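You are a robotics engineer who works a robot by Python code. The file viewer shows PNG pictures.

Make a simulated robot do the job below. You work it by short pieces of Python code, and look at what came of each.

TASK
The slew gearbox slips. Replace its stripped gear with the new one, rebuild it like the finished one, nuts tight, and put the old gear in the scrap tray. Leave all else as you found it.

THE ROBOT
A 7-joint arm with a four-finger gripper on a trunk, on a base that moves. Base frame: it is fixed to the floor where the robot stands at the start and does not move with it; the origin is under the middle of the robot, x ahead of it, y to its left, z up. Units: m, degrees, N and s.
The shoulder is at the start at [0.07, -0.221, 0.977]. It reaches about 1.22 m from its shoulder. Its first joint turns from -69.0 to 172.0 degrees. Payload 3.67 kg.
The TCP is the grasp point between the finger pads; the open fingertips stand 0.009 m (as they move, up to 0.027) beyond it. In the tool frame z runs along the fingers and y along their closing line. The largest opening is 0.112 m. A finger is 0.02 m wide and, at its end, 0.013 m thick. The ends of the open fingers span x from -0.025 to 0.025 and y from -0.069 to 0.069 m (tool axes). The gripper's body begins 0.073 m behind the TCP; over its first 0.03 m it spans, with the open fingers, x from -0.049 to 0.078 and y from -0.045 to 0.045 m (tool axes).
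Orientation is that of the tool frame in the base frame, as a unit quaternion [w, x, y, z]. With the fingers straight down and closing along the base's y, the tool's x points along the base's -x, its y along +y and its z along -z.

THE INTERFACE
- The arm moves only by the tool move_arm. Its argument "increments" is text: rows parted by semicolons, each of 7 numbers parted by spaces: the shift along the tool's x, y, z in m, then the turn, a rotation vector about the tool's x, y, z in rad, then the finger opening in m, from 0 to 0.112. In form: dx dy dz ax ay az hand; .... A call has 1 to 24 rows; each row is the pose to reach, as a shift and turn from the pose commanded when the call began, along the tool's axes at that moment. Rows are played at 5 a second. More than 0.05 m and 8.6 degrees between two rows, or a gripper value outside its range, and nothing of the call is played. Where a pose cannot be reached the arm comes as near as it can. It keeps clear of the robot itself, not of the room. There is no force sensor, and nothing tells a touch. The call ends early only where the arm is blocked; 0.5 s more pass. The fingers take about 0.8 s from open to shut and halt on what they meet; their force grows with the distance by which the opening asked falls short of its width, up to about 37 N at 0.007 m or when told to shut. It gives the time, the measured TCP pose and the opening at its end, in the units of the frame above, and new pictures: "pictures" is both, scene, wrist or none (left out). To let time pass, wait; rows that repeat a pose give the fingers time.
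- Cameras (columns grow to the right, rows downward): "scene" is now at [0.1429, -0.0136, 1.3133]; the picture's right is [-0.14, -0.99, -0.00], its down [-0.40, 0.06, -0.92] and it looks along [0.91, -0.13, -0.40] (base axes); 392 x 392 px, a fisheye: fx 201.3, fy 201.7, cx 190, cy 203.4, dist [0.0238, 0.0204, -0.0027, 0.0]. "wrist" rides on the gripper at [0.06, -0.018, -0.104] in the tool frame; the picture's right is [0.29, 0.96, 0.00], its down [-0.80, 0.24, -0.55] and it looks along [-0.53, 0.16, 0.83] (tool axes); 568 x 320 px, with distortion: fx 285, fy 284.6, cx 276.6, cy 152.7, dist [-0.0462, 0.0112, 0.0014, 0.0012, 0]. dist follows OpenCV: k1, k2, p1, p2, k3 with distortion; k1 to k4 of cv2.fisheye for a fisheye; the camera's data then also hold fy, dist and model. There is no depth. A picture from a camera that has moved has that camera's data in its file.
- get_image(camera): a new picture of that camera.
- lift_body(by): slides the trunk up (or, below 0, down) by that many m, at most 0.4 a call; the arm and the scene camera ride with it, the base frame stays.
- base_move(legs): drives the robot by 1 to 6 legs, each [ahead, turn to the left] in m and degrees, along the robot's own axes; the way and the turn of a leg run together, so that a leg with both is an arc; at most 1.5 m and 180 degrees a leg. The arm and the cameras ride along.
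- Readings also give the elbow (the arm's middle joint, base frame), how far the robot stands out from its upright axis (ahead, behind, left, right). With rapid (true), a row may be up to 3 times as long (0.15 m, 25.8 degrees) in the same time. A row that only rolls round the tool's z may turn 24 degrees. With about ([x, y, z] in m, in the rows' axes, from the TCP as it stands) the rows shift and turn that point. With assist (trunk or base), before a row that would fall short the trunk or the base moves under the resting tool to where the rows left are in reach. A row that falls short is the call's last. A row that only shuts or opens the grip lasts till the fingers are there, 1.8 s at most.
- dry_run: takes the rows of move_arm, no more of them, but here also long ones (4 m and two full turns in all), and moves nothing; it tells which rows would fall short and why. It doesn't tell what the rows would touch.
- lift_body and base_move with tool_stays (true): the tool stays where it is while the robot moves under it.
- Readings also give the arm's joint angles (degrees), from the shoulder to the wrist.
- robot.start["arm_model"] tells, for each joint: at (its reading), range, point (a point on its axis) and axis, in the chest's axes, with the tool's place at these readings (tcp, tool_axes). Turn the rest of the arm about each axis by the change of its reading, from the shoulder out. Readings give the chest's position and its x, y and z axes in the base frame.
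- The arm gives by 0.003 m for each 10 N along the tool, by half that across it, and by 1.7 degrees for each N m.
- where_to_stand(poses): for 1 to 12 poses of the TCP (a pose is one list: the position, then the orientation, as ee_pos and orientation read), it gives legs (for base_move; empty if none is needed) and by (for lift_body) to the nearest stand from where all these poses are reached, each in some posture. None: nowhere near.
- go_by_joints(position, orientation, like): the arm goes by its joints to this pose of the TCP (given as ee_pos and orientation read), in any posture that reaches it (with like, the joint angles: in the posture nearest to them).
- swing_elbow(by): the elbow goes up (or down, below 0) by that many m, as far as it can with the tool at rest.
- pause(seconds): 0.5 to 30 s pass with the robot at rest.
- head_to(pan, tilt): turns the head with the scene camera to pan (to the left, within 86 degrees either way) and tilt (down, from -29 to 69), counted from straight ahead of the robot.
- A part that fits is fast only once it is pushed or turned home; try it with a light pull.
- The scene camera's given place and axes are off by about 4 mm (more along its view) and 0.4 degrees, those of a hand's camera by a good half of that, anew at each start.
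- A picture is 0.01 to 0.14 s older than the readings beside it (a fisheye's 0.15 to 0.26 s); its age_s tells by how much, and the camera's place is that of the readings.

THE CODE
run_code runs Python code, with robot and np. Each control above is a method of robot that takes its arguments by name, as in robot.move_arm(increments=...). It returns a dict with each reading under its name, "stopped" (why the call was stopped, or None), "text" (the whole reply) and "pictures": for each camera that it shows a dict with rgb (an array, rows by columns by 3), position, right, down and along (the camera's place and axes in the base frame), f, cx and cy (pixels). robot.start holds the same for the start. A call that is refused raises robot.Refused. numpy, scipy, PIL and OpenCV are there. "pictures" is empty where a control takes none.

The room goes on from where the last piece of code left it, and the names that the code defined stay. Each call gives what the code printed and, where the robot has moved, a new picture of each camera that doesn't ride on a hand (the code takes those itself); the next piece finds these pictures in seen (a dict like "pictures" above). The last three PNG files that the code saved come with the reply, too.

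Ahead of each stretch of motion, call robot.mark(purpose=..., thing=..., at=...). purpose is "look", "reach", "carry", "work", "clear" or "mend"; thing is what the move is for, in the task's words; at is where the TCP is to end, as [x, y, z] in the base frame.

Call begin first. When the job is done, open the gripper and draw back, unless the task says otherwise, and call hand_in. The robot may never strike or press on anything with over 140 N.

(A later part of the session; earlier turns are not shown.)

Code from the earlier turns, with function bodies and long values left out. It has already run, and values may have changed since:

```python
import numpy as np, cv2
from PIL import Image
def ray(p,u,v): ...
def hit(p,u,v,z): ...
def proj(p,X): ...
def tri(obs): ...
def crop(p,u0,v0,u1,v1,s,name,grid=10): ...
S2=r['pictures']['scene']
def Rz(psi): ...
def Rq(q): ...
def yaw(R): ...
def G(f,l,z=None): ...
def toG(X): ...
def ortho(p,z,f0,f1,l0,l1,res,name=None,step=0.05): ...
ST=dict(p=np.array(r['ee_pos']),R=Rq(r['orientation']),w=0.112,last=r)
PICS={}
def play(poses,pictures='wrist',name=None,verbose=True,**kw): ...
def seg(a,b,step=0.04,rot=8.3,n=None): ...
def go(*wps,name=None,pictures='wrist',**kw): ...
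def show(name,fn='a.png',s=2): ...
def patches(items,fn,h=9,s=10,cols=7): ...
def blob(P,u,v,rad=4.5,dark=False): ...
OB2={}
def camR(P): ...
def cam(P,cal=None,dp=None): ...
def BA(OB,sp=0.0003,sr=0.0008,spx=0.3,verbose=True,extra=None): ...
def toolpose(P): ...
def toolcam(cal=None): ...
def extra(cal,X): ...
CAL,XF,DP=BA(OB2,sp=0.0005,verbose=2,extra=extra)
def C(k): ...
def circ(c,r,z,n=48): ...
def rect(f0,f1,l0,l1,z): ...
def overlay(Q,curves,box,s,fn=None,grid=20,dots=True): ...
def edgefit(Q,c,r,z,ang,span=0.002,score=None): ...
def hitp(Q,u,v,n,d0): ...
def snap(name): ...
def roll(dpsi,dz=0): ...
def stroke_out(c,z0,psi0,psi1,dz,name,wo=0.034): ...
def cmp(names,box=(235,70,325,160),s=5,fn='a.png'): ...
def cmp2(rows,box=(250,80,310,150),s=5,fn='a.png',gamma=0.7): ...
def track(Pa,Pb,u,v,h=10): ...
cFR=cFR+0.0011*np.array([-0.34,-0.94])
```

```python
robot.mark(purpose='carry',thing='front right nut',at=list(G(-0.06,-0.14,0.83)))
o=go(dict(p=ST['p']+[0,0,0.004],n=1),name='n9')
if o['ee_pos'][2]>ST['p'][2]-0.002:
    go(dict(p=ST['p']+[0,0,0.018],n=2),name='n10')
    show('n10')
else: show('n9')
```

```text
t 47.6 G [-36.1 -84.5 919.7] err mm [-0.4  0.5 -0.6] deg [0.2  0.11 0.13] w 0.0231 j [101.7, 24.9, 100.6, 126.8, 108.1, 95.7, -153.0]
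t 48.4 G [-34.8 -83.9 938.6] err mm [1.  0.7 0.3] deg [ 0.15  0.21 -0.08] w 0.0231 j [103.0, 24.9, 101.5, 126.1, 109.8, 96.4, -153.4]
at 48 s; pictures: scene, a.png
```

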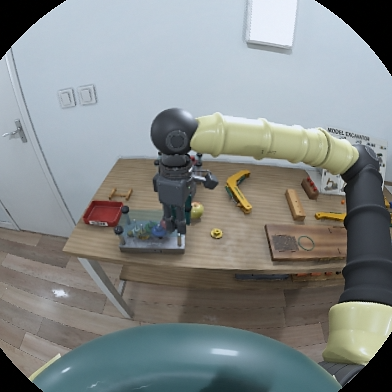

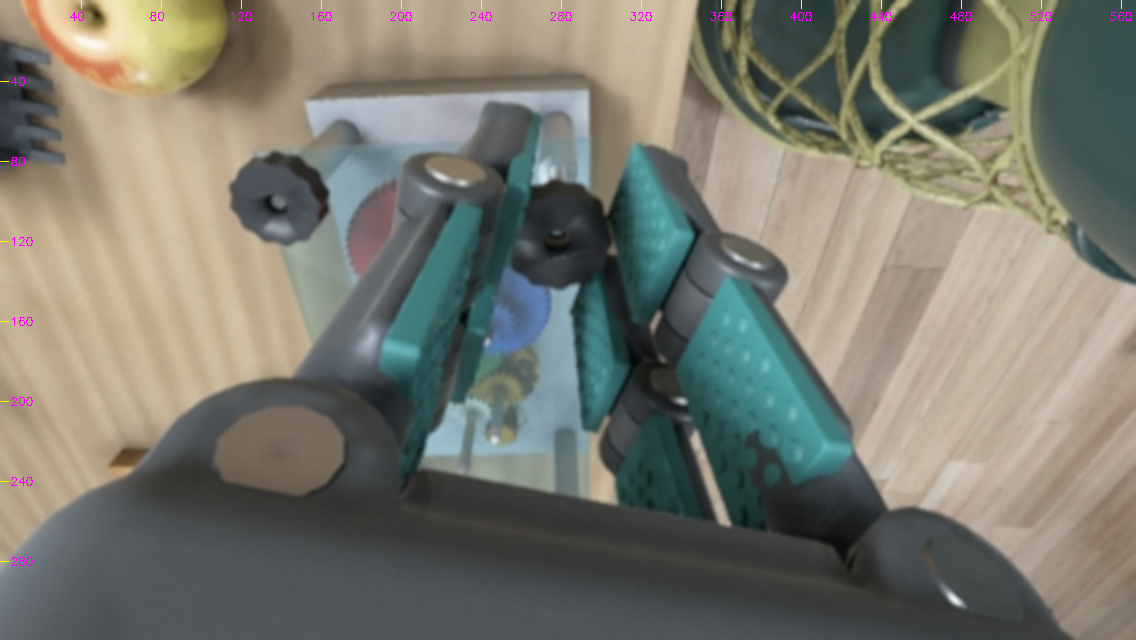

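```python
crop(PICS['n10'],140,25,310,85,7,'a.png');crop(PICS['n1'],140,0,310,70,7,'b.png');crop(PICS['o3'],425,0,500,55,14,'c.png')
```

```text
at 48 s; pictures: a.png, b.png, c.png
```

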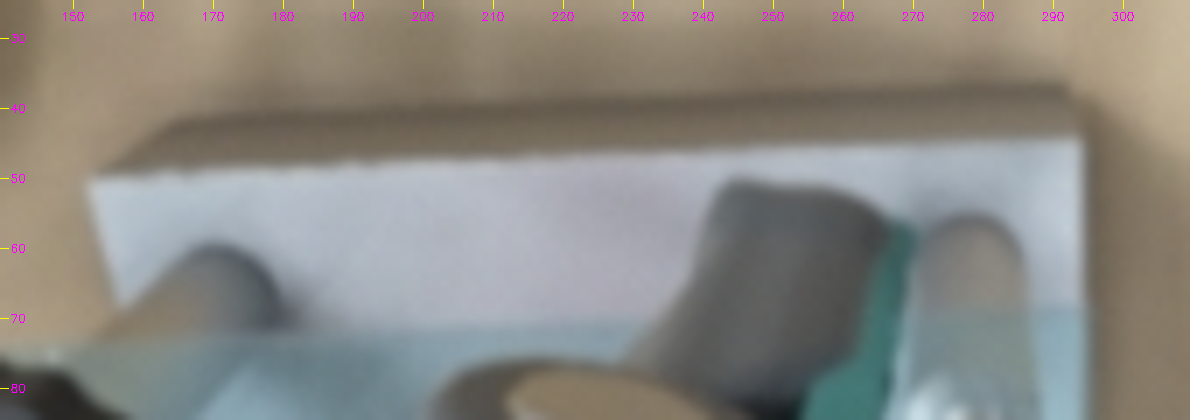

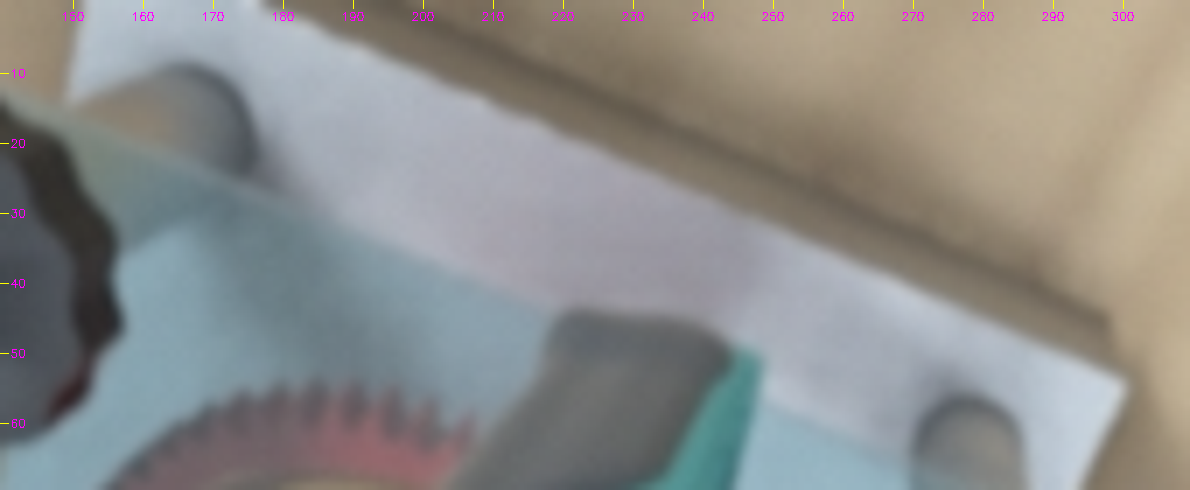

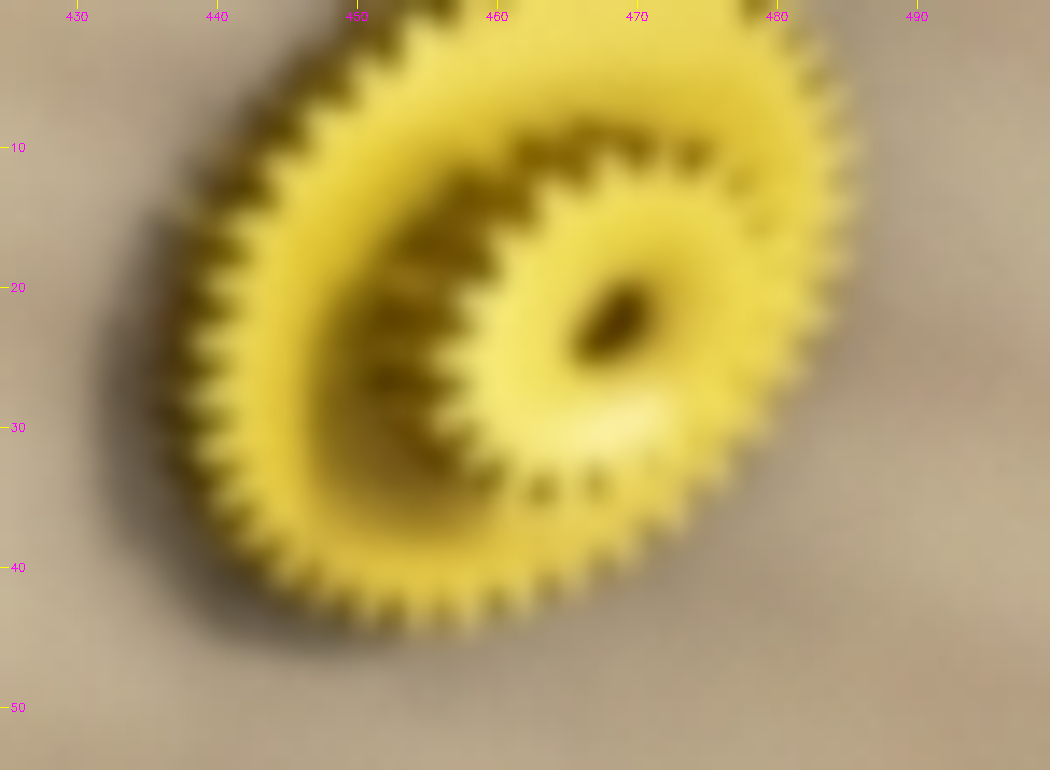

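```python
def vz(Q,u,v,xy):
    d=ray(Q,u,v);o=Q['position'];t=((np.array(xy[:2])-o[:2])@d[:2])/(d[:2]@d[:2]);X=o+t*d
    return X[2],np.linalg.norm(X[:2]-xy[:2])
X,e=tri([(C('o4'),300,53.6),(C('n1'),300.8,54)]);print(toG(X)*1000,e)
for z in(.820,.822,.824,.826):
    a=hit(C('n1'),300.8,54,z);b=hit(C('o4'),300,53.6,z);c=hit(C('o0'),259.3,33.3,z);d=hit(C('n10'),294.3,44.3,z);e=hit(C('n10'),152,50.3,z)
    print(z,*[(toG(x)[:2]*1000).round(1) for x in(a,b,c,d,e)],vz(C('n1'),297.8,44.5,a),vz(C('n10'),292,36.5,d),vz(C('n10'),165.5,41.7,e))
    print('   edges o1/o2/o3',[(toG(hit(C(k),u,v,z))[:2]*1000).round(1) for k,u,v in[('o1',320,117),('o1',369,80),('o2',260,142.2),('o2',233,120),('o2',346.5,120)]])
```

```text
[-48.7379 -95.6923 823.4809] [array([0. , 0.1]), array([-0.1, -0.1])]
0.82 [-49.4 -94.9] [-49.5 -95.4] [-46.9  93.9] [-47.4 -95.1] [ 60.8 -94.3] (np.float64(0.7904282224645627), np.float64(0.0001805733581839186)) (np.float64(0.7920899533142642), np.float64(0.0003251702747195575)) (np.float64(0.7893284917218734), np.float64(0.0006005847927010565))
   edges o1/o2/o3 [array([60.2, 55.7]), array([24.1, 97.8]), array([ -25.3, -100.8]), array([-49.5, -75.2]), array([ 58.6, -78.4])]
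0.822 [-49.1 -95.3] [-49.  -95.6] [-47.3  93.9] [-47.3 -95.6] [ 59.9 -94.8] (np.float64(0.7927065207479771), np.float64(0.00017887399278215232)) (np.float64(0.794342254791536), np.float64(0.000322230797706022)) (np.float64(0.7916057562831211), np.float64(0.0005951556211869045))
   edges o1/o2/o3 [array([59.2, 55.3]), array([23.4, 97.1]), array([-25.1, -99.6]), array([-49.1, -74.2]), array([ 58.1, -77.4])]
0.824 [-48.7 -95.8] [-48.5 -95.8] [-47.7  94. ] [-47.2 -96. ] [ 59.1 -95.3] (np.float64(0.7949848190313915), np.float64(0.00017717462738038605)) (np.float64(0.7965945562688078), np.float64(0.0003192913206925961)) (np.float64(0.7938830208443689), np.float64(0.0005897264496727253))
   edges o1/o2/o3 [array([58.2, 55. ]), array([22.6, 96.4]), array([-24.9, -98.3]), array([-48.7, -73.2]), array([ 57.6, -76.4])]
0.826 [-48.3 -96.2] [-48. -96.] [-48.1  94. ] [-47.1 -96.5] [ 58.2 -95.7] (np.float64(0.7972631173148059), np.float64(0.00017547526197851925)) (np.float64(0.7988468577460796), np.float64(0.0003163518436791715)) (np.float64(0.7961602854056166), np.float64(0.0005842972781585499))
   edges o1/o2/o3 [array([57.2, 54.7]), array([21.9, 95.8]), array([-24.7, -97.1]), array([-48.4, -72.2]), array([ 57.1, -75.3])]
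at 48 s; pictures: none, as the robot has not moved
```

```python
ZT=0.797
NUT={}
robot.mark(purpose='carry',thing='front right nut',at=list(G(-0.052,-0.158,0.827)))
go(dict(p=G(-0.048,-0.135,0.93),n=2),dict(p=G(-0.052,-0.158,0.89),n=2),dict(p=G(-0.052,-0.158,0.842),n=2),dict(p=G(-0.052,-0.158,0.8265),n=2),name='n11')
show('n11')
```

```text
t 50.3 G [ -53.1 -158.8  827.1] err mm [-1.3 -0.5  0.6] deg [ 0.2   0.11 -0.08] w 0.0231 j [94.5, 34.9, 95.8, 136.2, 98.8, 93.0, -155.1]
at 50 s; pictures: scene, a.png
```

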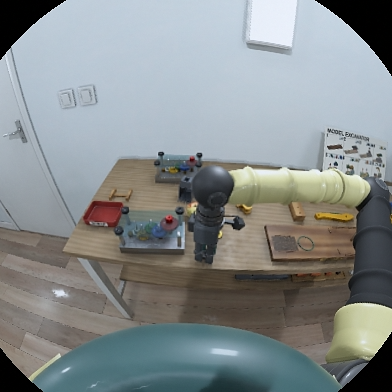

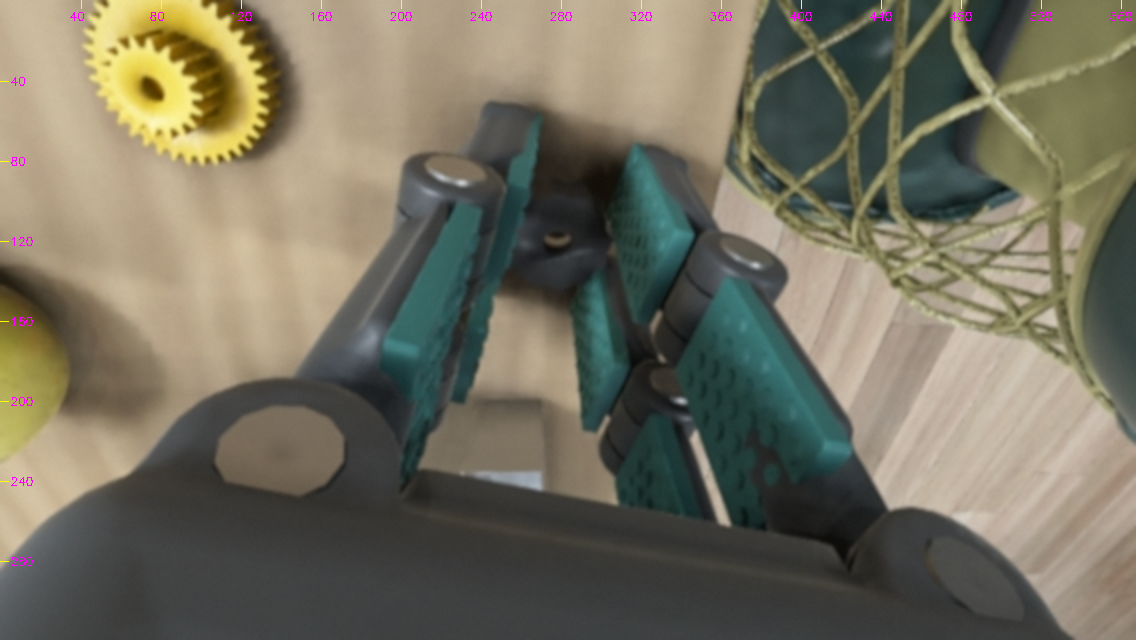

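```python
Q=cam(PICS['n11'])
crop(Q,220,185,290,255,12,'a.png');crop(Q,30,0,150,95,9,'b.png')
print(vz(Q,270.7,199.3,G(-.0471,-.0963)),vz(Q,271.3,236.5,G(-.0471,-.0963)))
uv=blob(PICS['n11'],75.5,43.5,rad=9,dark=True);print(uv)
X,e=tri([(Q,*uv),(C('o2'),*OB2['o2']['N']),(C('o3'),*OB2['o3']['N'])]);print(toG(X)*1000,e)
```

```text
(np.float64(0.7982027033439144), np.float64(0.0004585632668081604)) (np.float64(0.8275509567720631), np.float64(0.0011151275834190807))
(np.float64(75.1350110370994), np.float64(44.160548959146276))
[  26.395  -197.6733  815.4056] [array([-1.2, -0.7]), array([0.1, 0.2]), array([-1. ,  0.3])]
at 50 s; pictures: a.png, b.png
```

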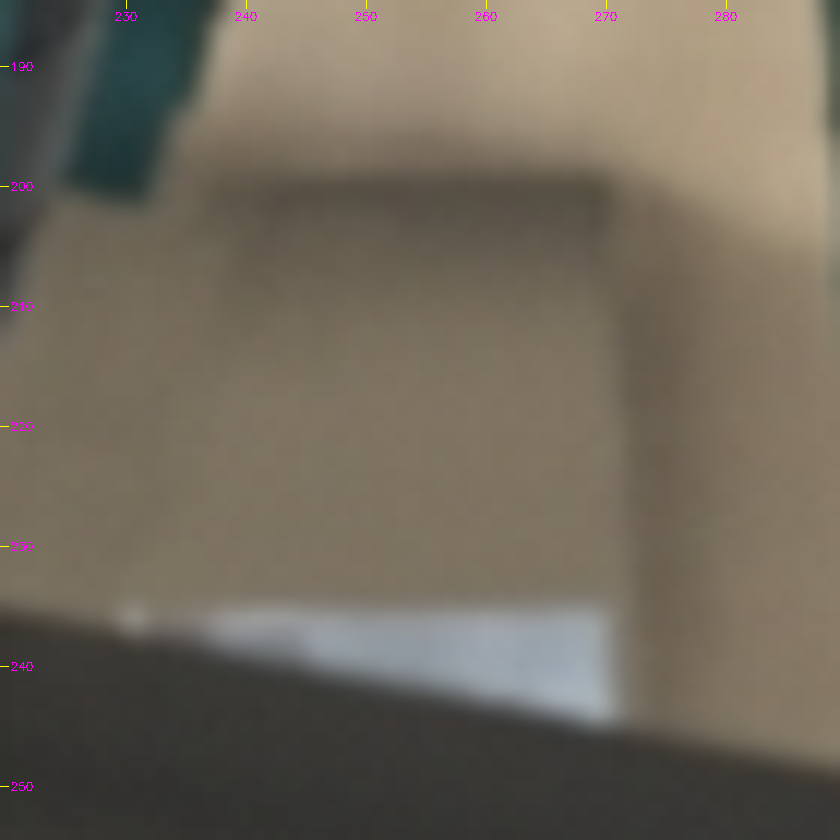

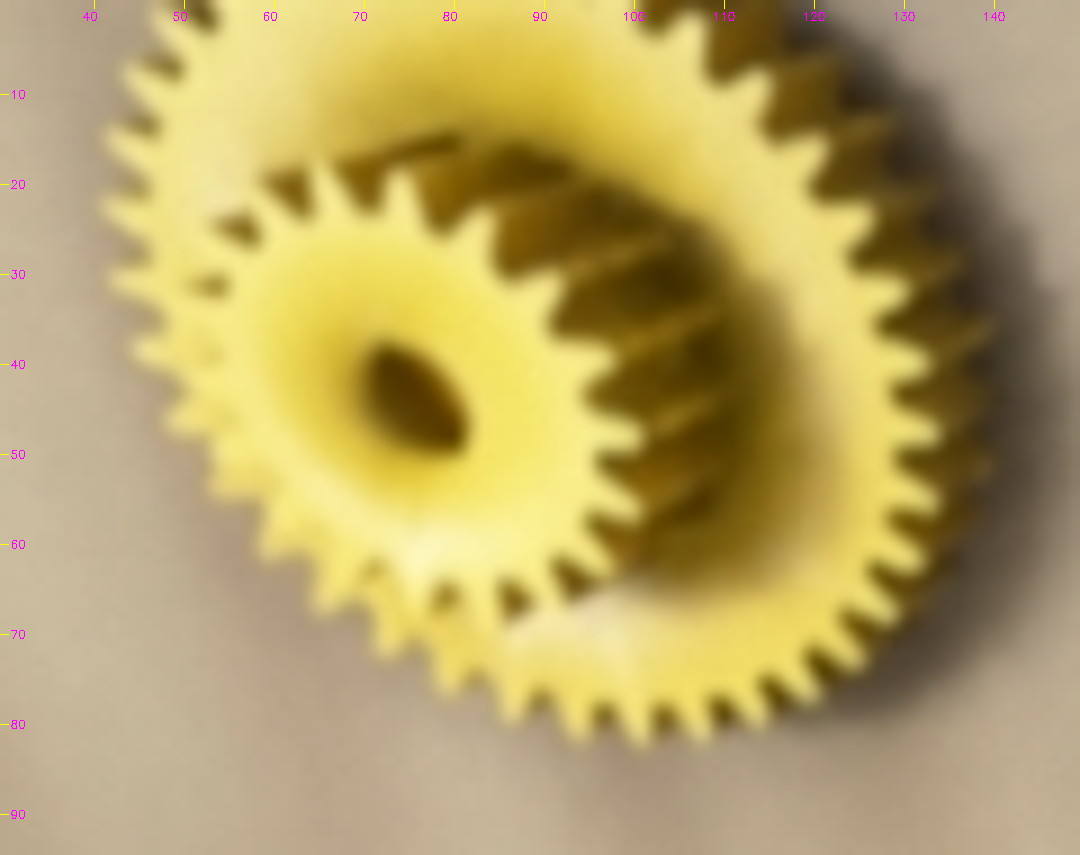

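```python
ZT=0.798
TC=toolcam();TC['rgb']=PICS['n10']['rgb']
M=[(circ([0,0],r,0.023,120),col) for r,col in[(.032,(0,255,0)),(.034,(255,0,0))]]
a=overlay(TC,M,(225,40,355,110),10,'a.png',grid=10)
for uv in[(241.5,53),(243,50.5),(250,51),(343,82),(341,78.5)]:
    X=hitp(TC,*uv,[0,0,1],0.023);print(uv,X*1000,np.hypot(*X[:2])*1000)
Rh=XF['Rh']
a=overlay(C('o3'),[(circ(Rh,.010,.8945,36),(0,255,0))],(270,5,320,60),10,grid=10)
b=overlay(C('o2'),[(circ(Rh,.010,.8945,36),(0,255,0))],(278,105,328,160),10,grid=10)
c=overlay(C('o4'),[(circ(Rh,.010,.8945,36),(0,255,0))],(155,25,205,80),10,grid=10)
Image.fromarray(np.hstack([a,b,c])).save('b.png')
```

```text
(241.5, 53) [ 23.7877 -23.9554  23.    ] 33.759723586510546
(243, 50.5) [ 25.0112 -23.5758  23.    ] 34.371192182421424
(250, 51) [ 25.6622 -20.6238  23.    ] 32.92241369131332
(343, 82) [24.4164 23.5804 23.    ] 33.943985031675695
(341, 78.5) [25.6772 22.0282 23.    ] 33.83136046200029
at 50 s; pictures: a.png, b.png
```

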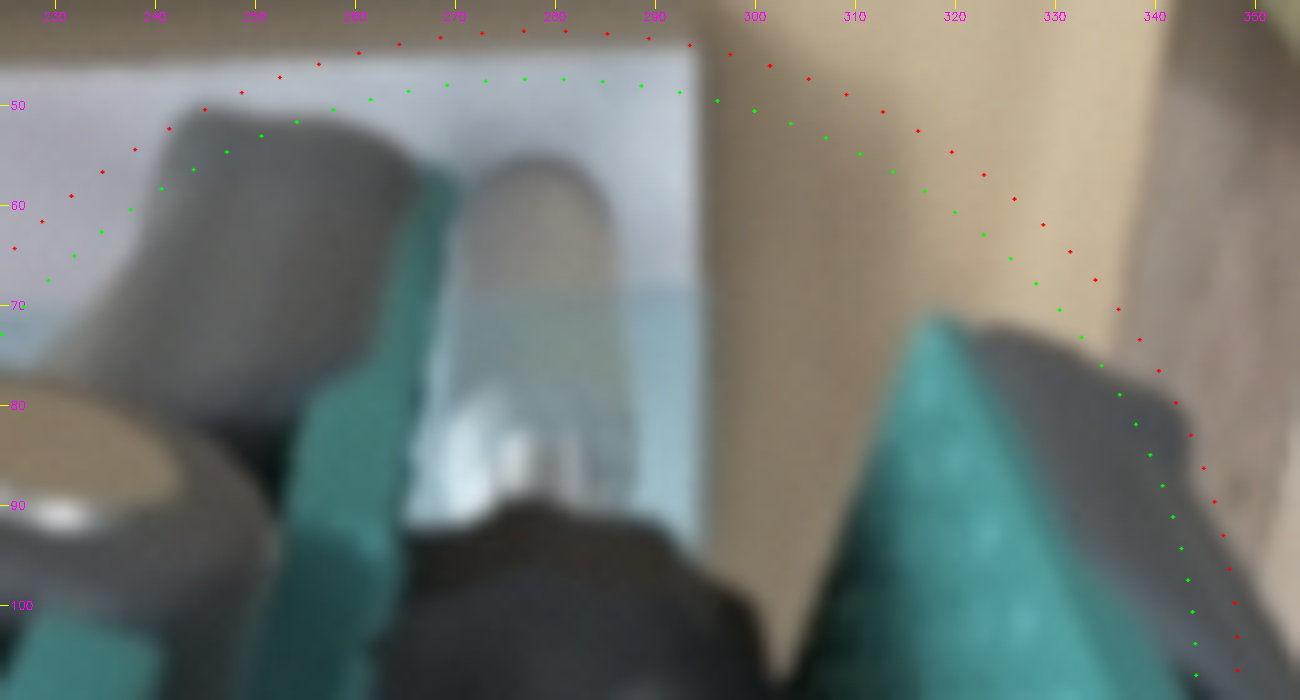

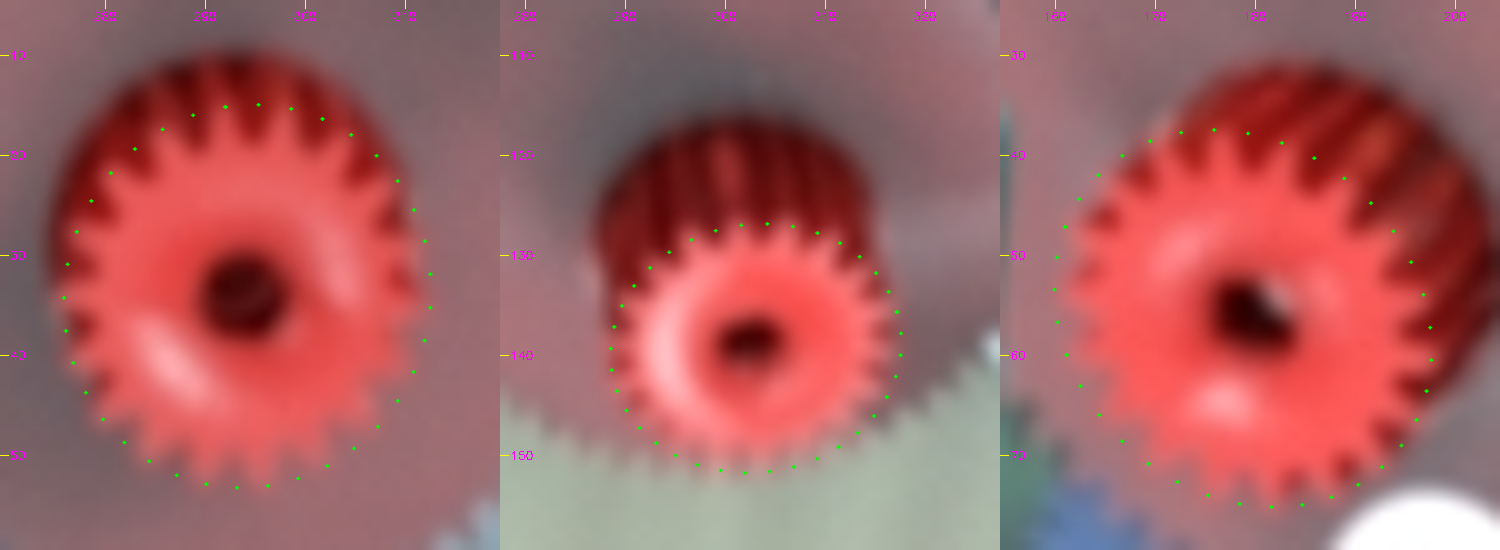

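```python
NUT['FR']=dict(p=ST['p'].copy(),psi=ST['psi'])
robot.mark(purpose='clear',thing='front right nut',at=list(G(-0.052,-0.158,0.88)))
go(dict(w=0.034,n=1),dict(p=G(-0.052,-0.158,0.85),n=1),dict(p=G(-0.05,-0.156,0.895),psi=48,n=1),name='r1')
cBR=G(.0455,-.0828)
robot.mark(purpose='reach',thing='back right nut',at=[*cBR,0.9105])
try:
    go(dict(p=G(-0.04,-0.148,0.94),psi=8,n=2),dict(p=[*cBR,0.945],psi=-237,n=11),dict(p=[*cBR,0.93],psi=-260,n=1),name='b1')
except robot.Refused as e:
    print('refused',e)
show('r1','a.png')
if 'b1' in PICS: show('b1','b.png')
```

```text
t 51.6 G [ -50.7 -156.1  893. ] err mm [-0.7  0.1 -2. ] deg [ 0.26 -0.01  0.16] w 0.0338 j [99.8, 34.4, 100.1, 133.8, 106.7, 95.3, -149.0]
refused row 1 steps farther than a row can; nothing moved
at 52 s; pictures: scene, a.png
```

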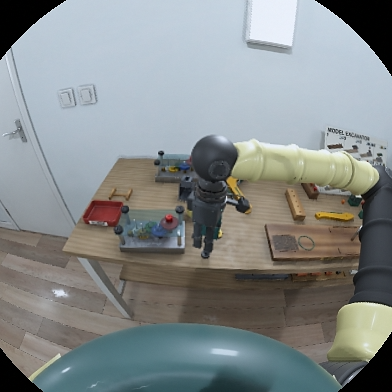

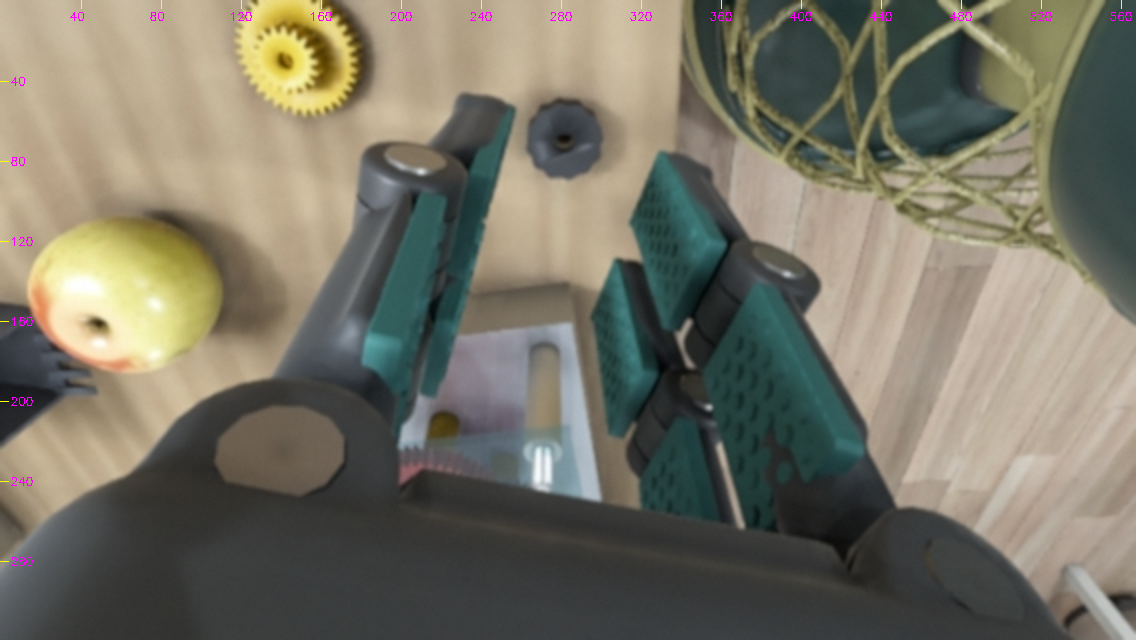

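```python
go(dict(p=G(-0.04,-0.148,0.94),psi=8,n=2),dict(p=[*cBR,0.945],psi=-237,n=11),dict(p=[*cBR,0.93],psi=-260,n=2),name='b1',rapid=True)
show('b1','a.png')
```

```text
t 55.2 G [ 44.7 -81.9 930.7] err mm [-0.5  1.1  0.7] deg [0.24 0.1  0.07] w 0.0338 j [140.5, 16.9, 57.9, 117.1, 132.2, 62.0, 133.1]
at 55 s; pictures: scene, a.png
```

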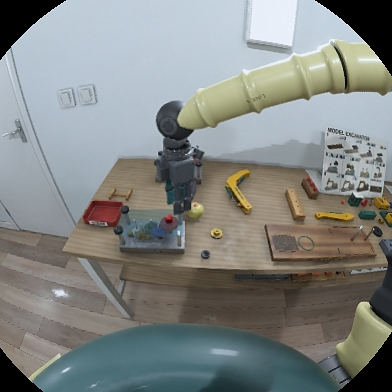

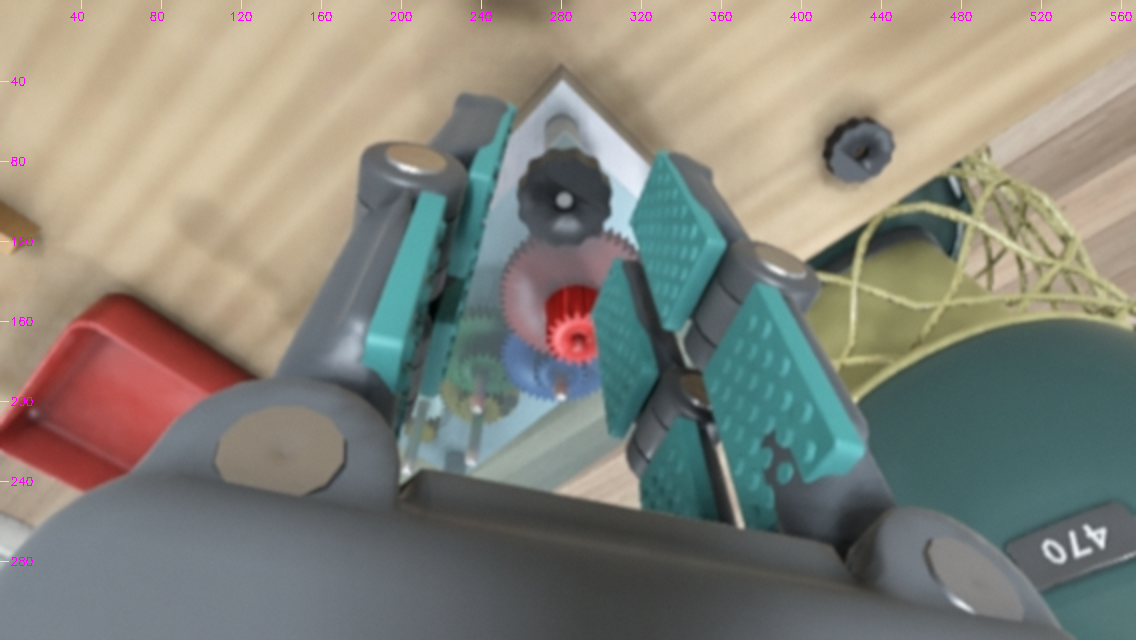

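```python
def tool_xy(name,uv,z):
    """tool-frame position of the point seen at uv that lies at world height z"""
    Q=cam(PICS[name]);X=hit(Q,*uv,z);return Q['tR'].T@(X-Q['tp']),X
uv=blob(PICS['n2'],278,119,7);print('ref n2',uv,tool_xy('n2',uv,0.890)[0]*1000)
uv=blob(PICS['b1'],282,99.5,6.5);d,X=tool_xy('b1',uv,0.890);print(uv,d*1000,toG(X)*1000)
patches([(PICS['b1'],'b1',uv)],'a.png',h=28,s=8,cols=1)
```

```text
ref n2 (np.float64(278.23317383510494), np.float64(118.82857752561007)) [-0.9477  0.2283 20.3291]
(np.float64(281.71521123113877), np.float64(99.54489828409852)) [ 0.7287  1.8601 41.0381] [ 43.3225 -83.2135 890.    ]
at 55 s; pictures: a.png
```

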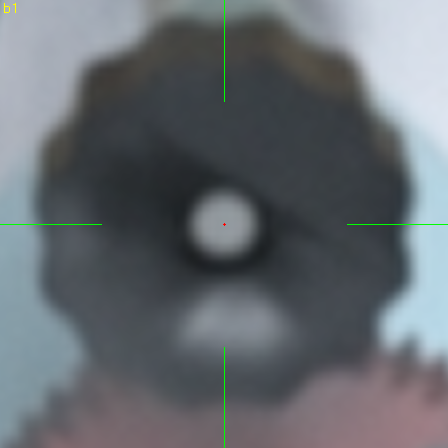

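```python
cA=G(.0445,-.0844);cB=G(.0441,-.0838)
go(dict(p=[*cA,0.9105],w=0.032,n=2),dict(w=0.012,n=1),name='b2a')
robot.mark(purpose='work',thing='back right nut',at=[*cA,0.911])
go(dict(p=[*cB,0.9115],psi=40,n=13),name='b2b')
a=crop(PICS['b2a'],100,0,460,240,2,'t.jpg',40);b=crop(PICS['b2b'],100,0,460,240,2,'t.jpg',40)
Image.fromarray(np.hstack([a,b])).save('a.png')
cmp2([['b2a','b2b']],box=(245,75,315,150),s=7,gamma=0.6,fn='b.png')
```

```text
t 56.5 G [ 43.7 -85.1 909.2] err mm [-1.  -0.4 -1.3] deg [0.31 0.19 0.14] w 0.0234 j [139.6, 16.5, 56.8, 118.3, 130.7, 59.9, 133.9]
t 59.6 G [ 43.2 -84.6 911.1] err mm [-1.1 -0.5 -0.4] deg [ 0.04 -0.11  0.13] w 0.0234 j [103.4, 25.2, 95.0, 118.2, 105.8, 93.5, -148.0]
at 60 s; pictures: scene, a.png, b.png
```

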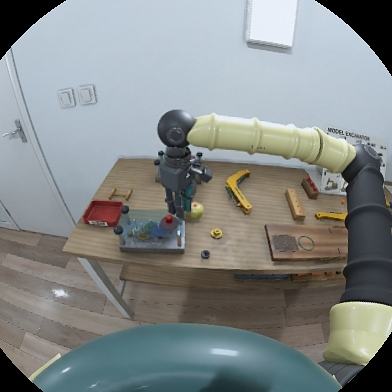

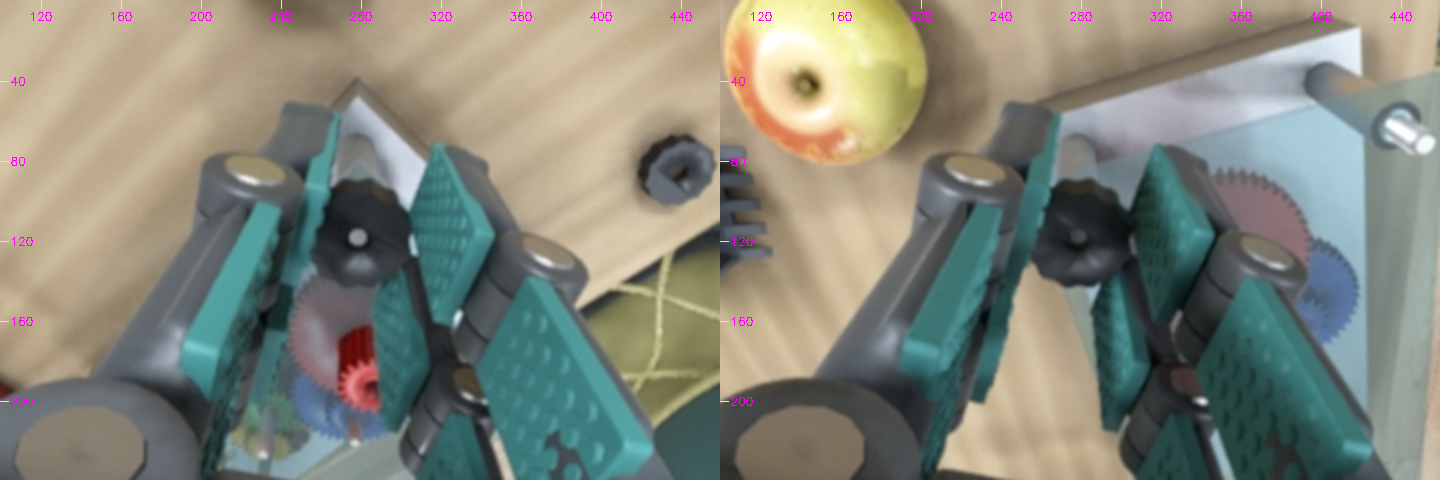

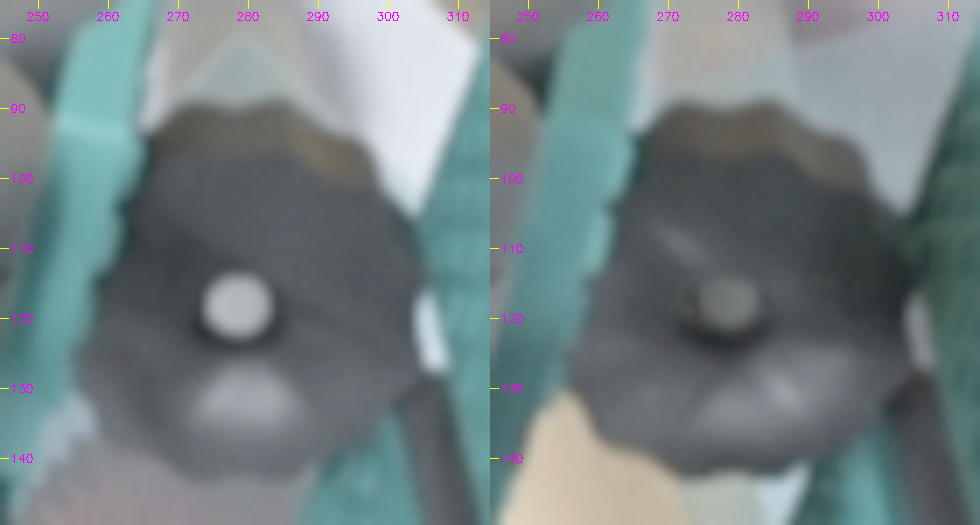

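```python
def stroke_hop(cA,cB,z0,psi0,psi1,dz,name,wo=0.032,zh=0.9265):
    n0=int(np.ceil(abs(psi0-ST['psi'])/23.8)); n1=int(np.ceil(abs(psi1-psi0)/23.8))
    go(dict(w=wo,n=1),dict(p=[*ST['p'][:2],zh],n=1),dict(p=[*cA,zh+0.001],psi=psi0,n=n0),dict(p=[*cA,z0],n=2),dict(w=0.012,n=1),name=name+'a')
    go(dict(p=[*cB,z0+dz],psi=psi1,n=n1),name=name+'b')
stroke_hop(cA,cB,0.9113,-260,40,0.001,'b3',zh=0.929)
stroke_hop(cA,cB,0.9121,-260,40,0.001,'b4',zh=0.929)
cmp2([['b2a','b3a','b4a'],['b2b','b3b','b4b']],box=(245,75,315,150),s=6,gamma=0.6)
```

```text
t 64.1 G [ 43.6 -85.1 909.3] err mm [-1.1 -0.4 -2. ] deg [-0.03  0.32  0.14] w 0.0234 j [141.8, 14.9, 54.4, 118.0, 133.4, 58.2, 131.8]
t 67.3 G [ 45.2 -84.2 910.6] err mm [ 0.9 -0.7 -1.7] deg [0.22 0.08 0.13] w 0.0234 j [104.1, 25.3, 94.1, 118.2, 106.0, 92.7, -148.2]
t 72.2 G [ 45.3 -84.2 910.2] err mm [ 0.8 -0.  -1.9] deg [0.24 0.1  0.14] w 0.0234 j [143.7, 13.7, 52.5, 118.1, 135.5, 56.4, 129.8]
t 75.3 G [ 45.3 -84.2 911.1] err mm [ 1.  -0.7 -2. ] deg [ 0.08 -0.22  0.13] w 0.0234 j [105.1, 25.3, 93.3, 118.1, 106.6, 92.0, -148.4]
at 75 s; pictures: scene, a.png
```

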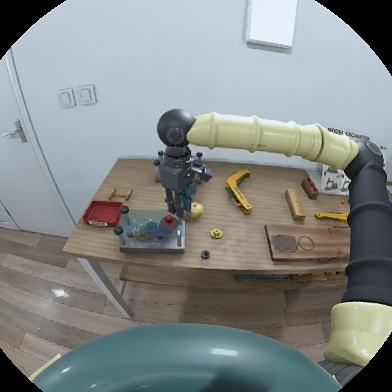

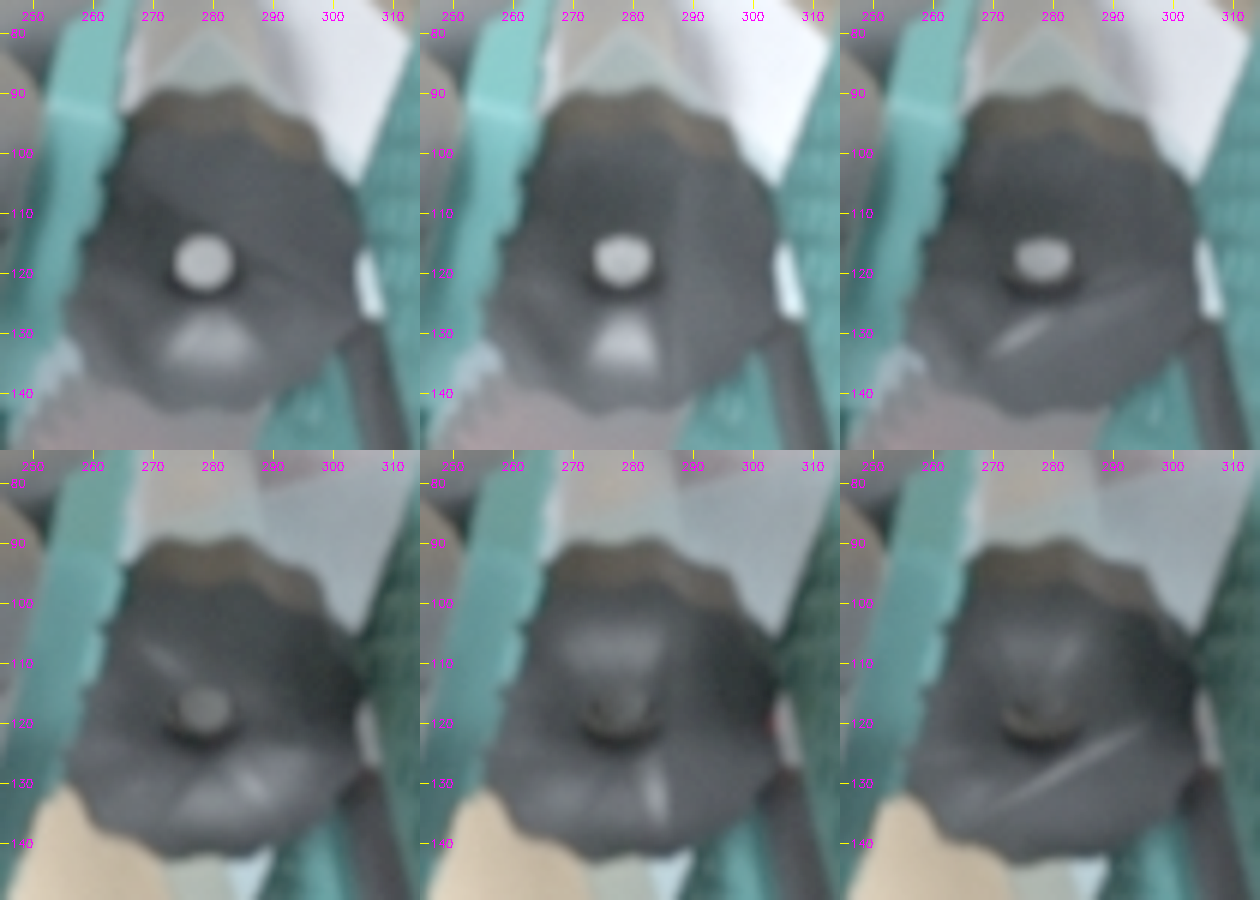

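```python
stroke_hop(cA,cB,0.9134,-260,40,0.001,'b5',zh=0.930)
stroke_hop(cA,cB,0.9142,-260,40,0.0032,'b6',zh=0.931)
cmp2([['b4a','b5a','b6a'],['b4b','b5b','b6b']],box=(245,75,315,150),s=6,gamma=0.6)
print([round(toolpose(PICS[k])[0][2]*1000,1) for k in('b5a','b5b','b6a','b6b')])
```

```text
t 79.8 G [ 44.4 -83.2 914. ] err mm [0.2 1.2 0.6] deg [-0.01  0.16 -0.02] w 0.024 j [145.7, 12.1, 50.7, 117.9, 138.2, 55.0, 127.6]
t 83.0 G [ 45.7 -83.5 914.6] err mm [ 1.6 -0.1  0.2] deg [ 0.04 -0.11  0.24] w 0.0235 j [106.4, 25.3, 92.4, 117.9, 107.4, 91.1, -148.9]
t 87.5 G [ 43.9 -82.4 914.5] err mm [-0.   2.1  0.3] deg [0.07 0.09 0.14] w 0.0239 j [147.1, 11.1, 49.2, 117.8, 140.3, 53.8, 125.9]
t 90.6 G [ 44.7 -83.4 917.5] err mm [0.7 0.2 0.1] deg [-0.07 -0.15 -0.01] w 0.0234 j [107.2, 25.2, 91.8, 117.8, 107.9, 90.9, -148.8]
[np.float64(914.1), np.float64(914.4), np.float64(914.1), np.float64(917.7)]
at 91 s; pictures: scene, a.png
```

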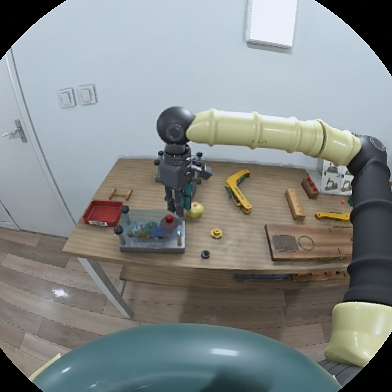

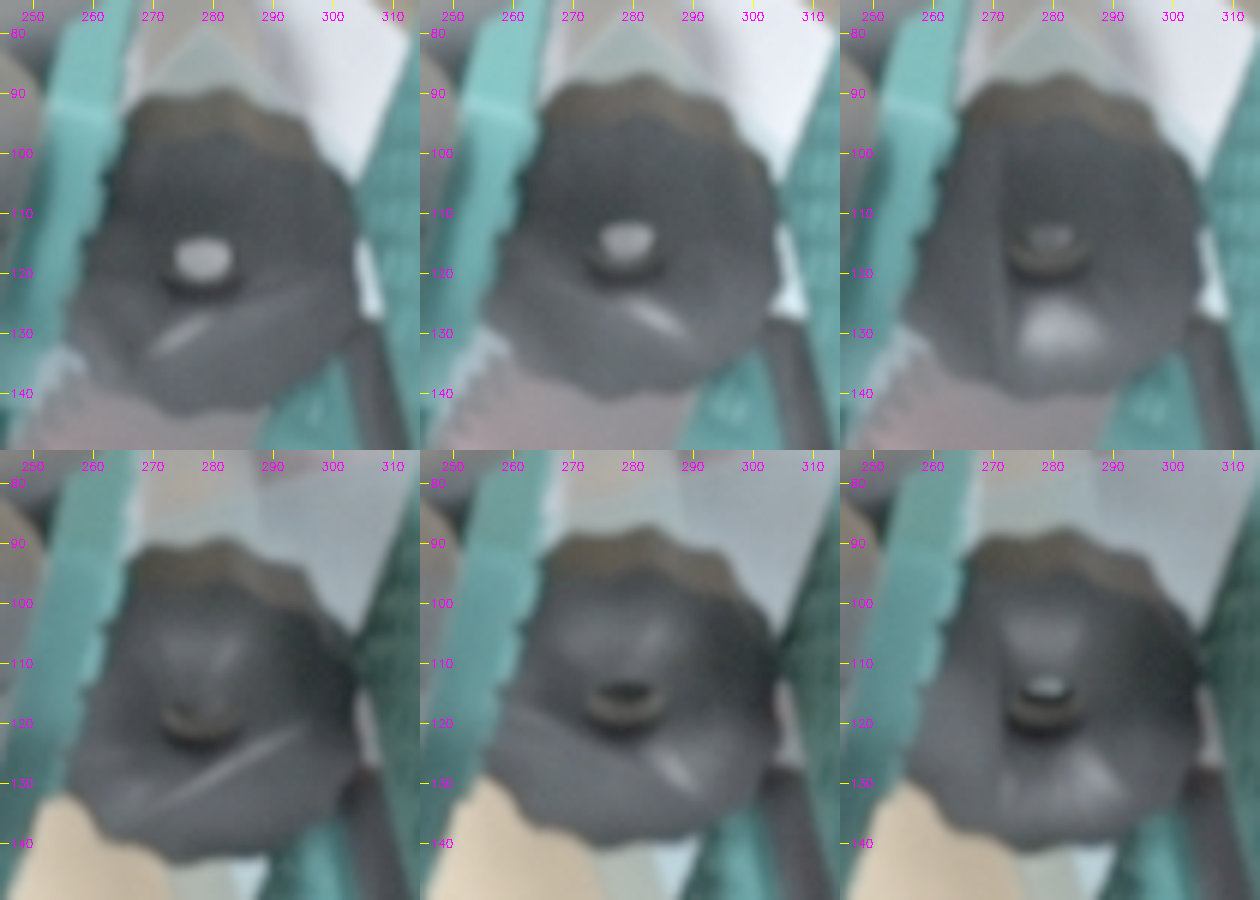

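```python
robot.mark(purpose='carry',thing='back right nut',at=list(G(-0.055,-0.215,0.829)))
go(dict(p=ST['p']+[0,0,0.005],n=1),dict(p=ST['p']+[0,0,0.024],n=2),name='b7')
show('b7')
def ortho2(Q,z,box,res):
    a=ortho(Q,z,*box,res,step=0.05); return a
box=(-0.12,0.32,-0.38,0.32)
S3=robot.get_image(camera='scene')['pictures']['scene']
ortho(S2,ZT,*box,0.0006,'b.png')
a=ortho(C('o0'),ZT,-0.1,0.32,-0.2,0.32,0.0008);b=ortho(C('o1'),ZT,-0.1,0.32,-0.2,0.32,0.0008)
Image.fromarray(np.hstack([a,b])).save('c.png')
```

```text
t 91.6 G [ 44.6 -84.5 941.5] err mm [ 0.3 -0.8  0.1] deg [0.   0.   0.13] w 0.0234 j [108.7, 25.1, 93.0, 116.7, 110.1, 92.1, -149.4]
at 92 s; pictures: scene, a.png, b.png, c.png
```

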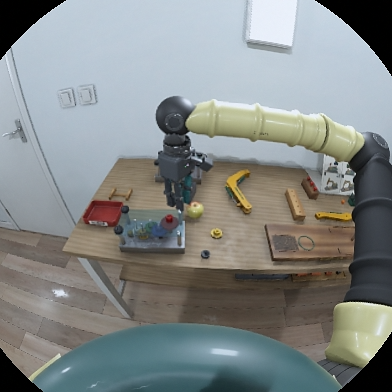

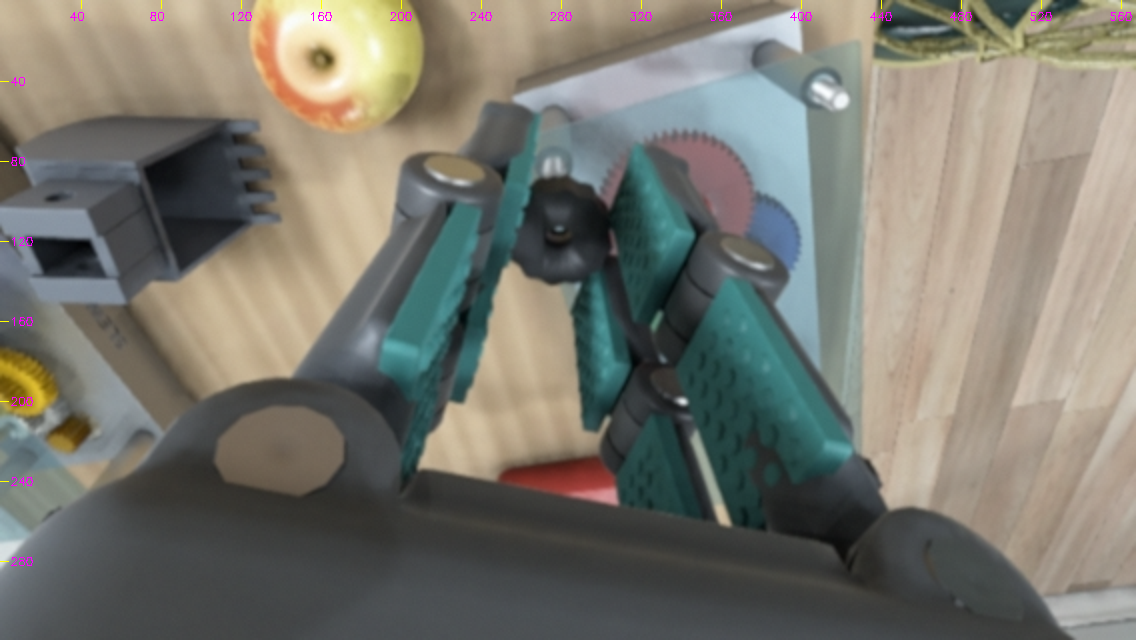

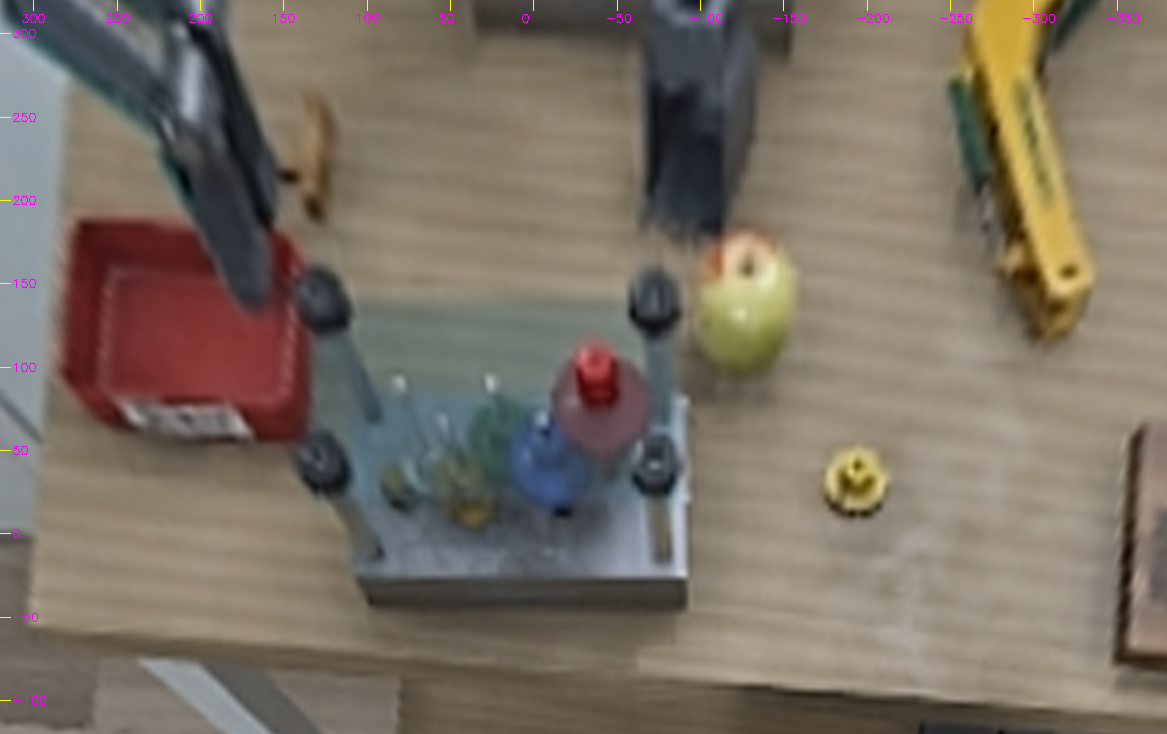

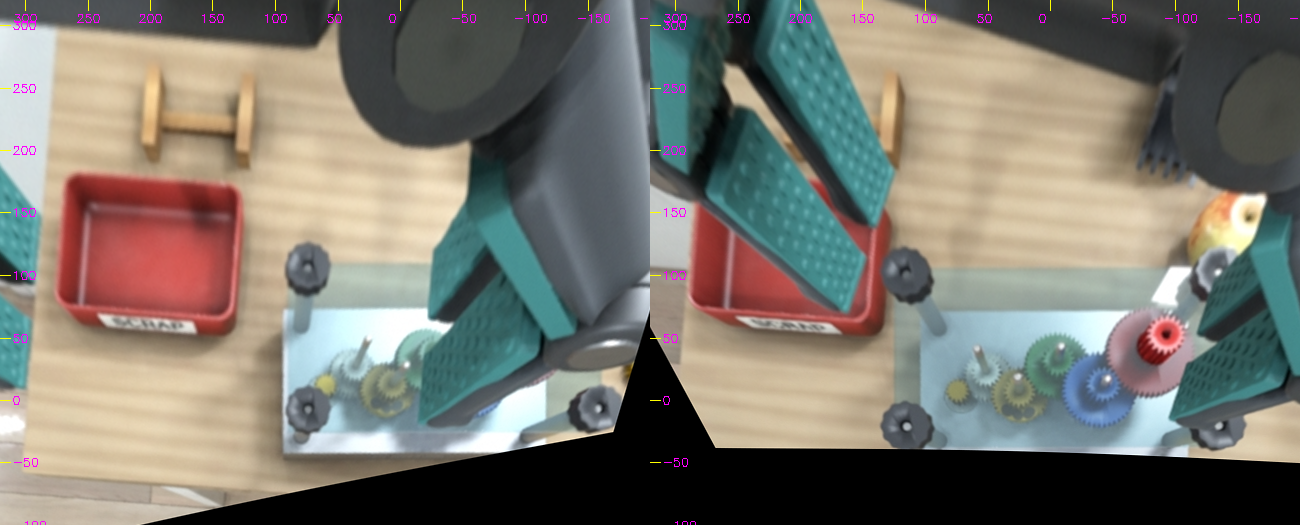

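```python
def park_nut(key,f,l,z,via):
    go(dict(p=G(*via),step=0.04),dict(p=G(f,l,0.89),n=2),dict(p=G(f,l,z+0.014),n=2),dict(p=G(f,l,z),n=2),name='pk'+key)
    NUT[key]=dict(p=ST['p'].copy(),psi=ST['psi'])
park_nut('BR',-0.055,-0.215,0.8285,(-0.035,-0.19,0.935))
robot.mark(purpose='clear',thing='back right nut',at=list(G(-0.055,-0.215,0.89)))
go(dict(w=0.034,n=1),dict(p=G(-0.055,-0.215,0.85),n=1),dict(p=G(-0.054,-0.21,0.895),psi=33,n=1),name='r2')
cFL=G(-.0350,.081)
robot.mark(purpose='reach',thing='front left nut',at=[*cFL,0.9105])
go(dict(p=G(-0.05,-0.17,0.945),psi=-10,n=2),dict(p=[*cFL,0.945],psi=-252,n=11),dict(p=[*cFL,0.93],psi=-275,n=2),name='c1',rapid=True)
show('r2','a.png');show('c1','b.png')
```

```text
t 94.0 G [ -55.3 -213.7  828.3] err mm [ 0.1  1.3 -0.2] deg [ 0.    0.   -0.01] w 0.0234 j [102.0, 42.9, 88.6, 138.8, 101.0, 87.9, -146.2]
t 95.4 G [ -54.2 -210.3  896.6] err mm [-0.3 -0.2  1.6] deg [ 0.03 -0.11 -0.01] w 0.0339 j [107.6, 42.4, 92.8, 136.4, 109.5, 90.5, -140.5]
t 98.9 G [-35.6  81.2 930.1] err mm [-0.5  0.3  0.1] deg [ 0.17  0.15 -0.27] w 0.0344 j [153.2, -5.2, 58.0, 112.9, 154.4, 51.0, 146.2]
at 99 s; pictures: scene, a.png, b.png
```

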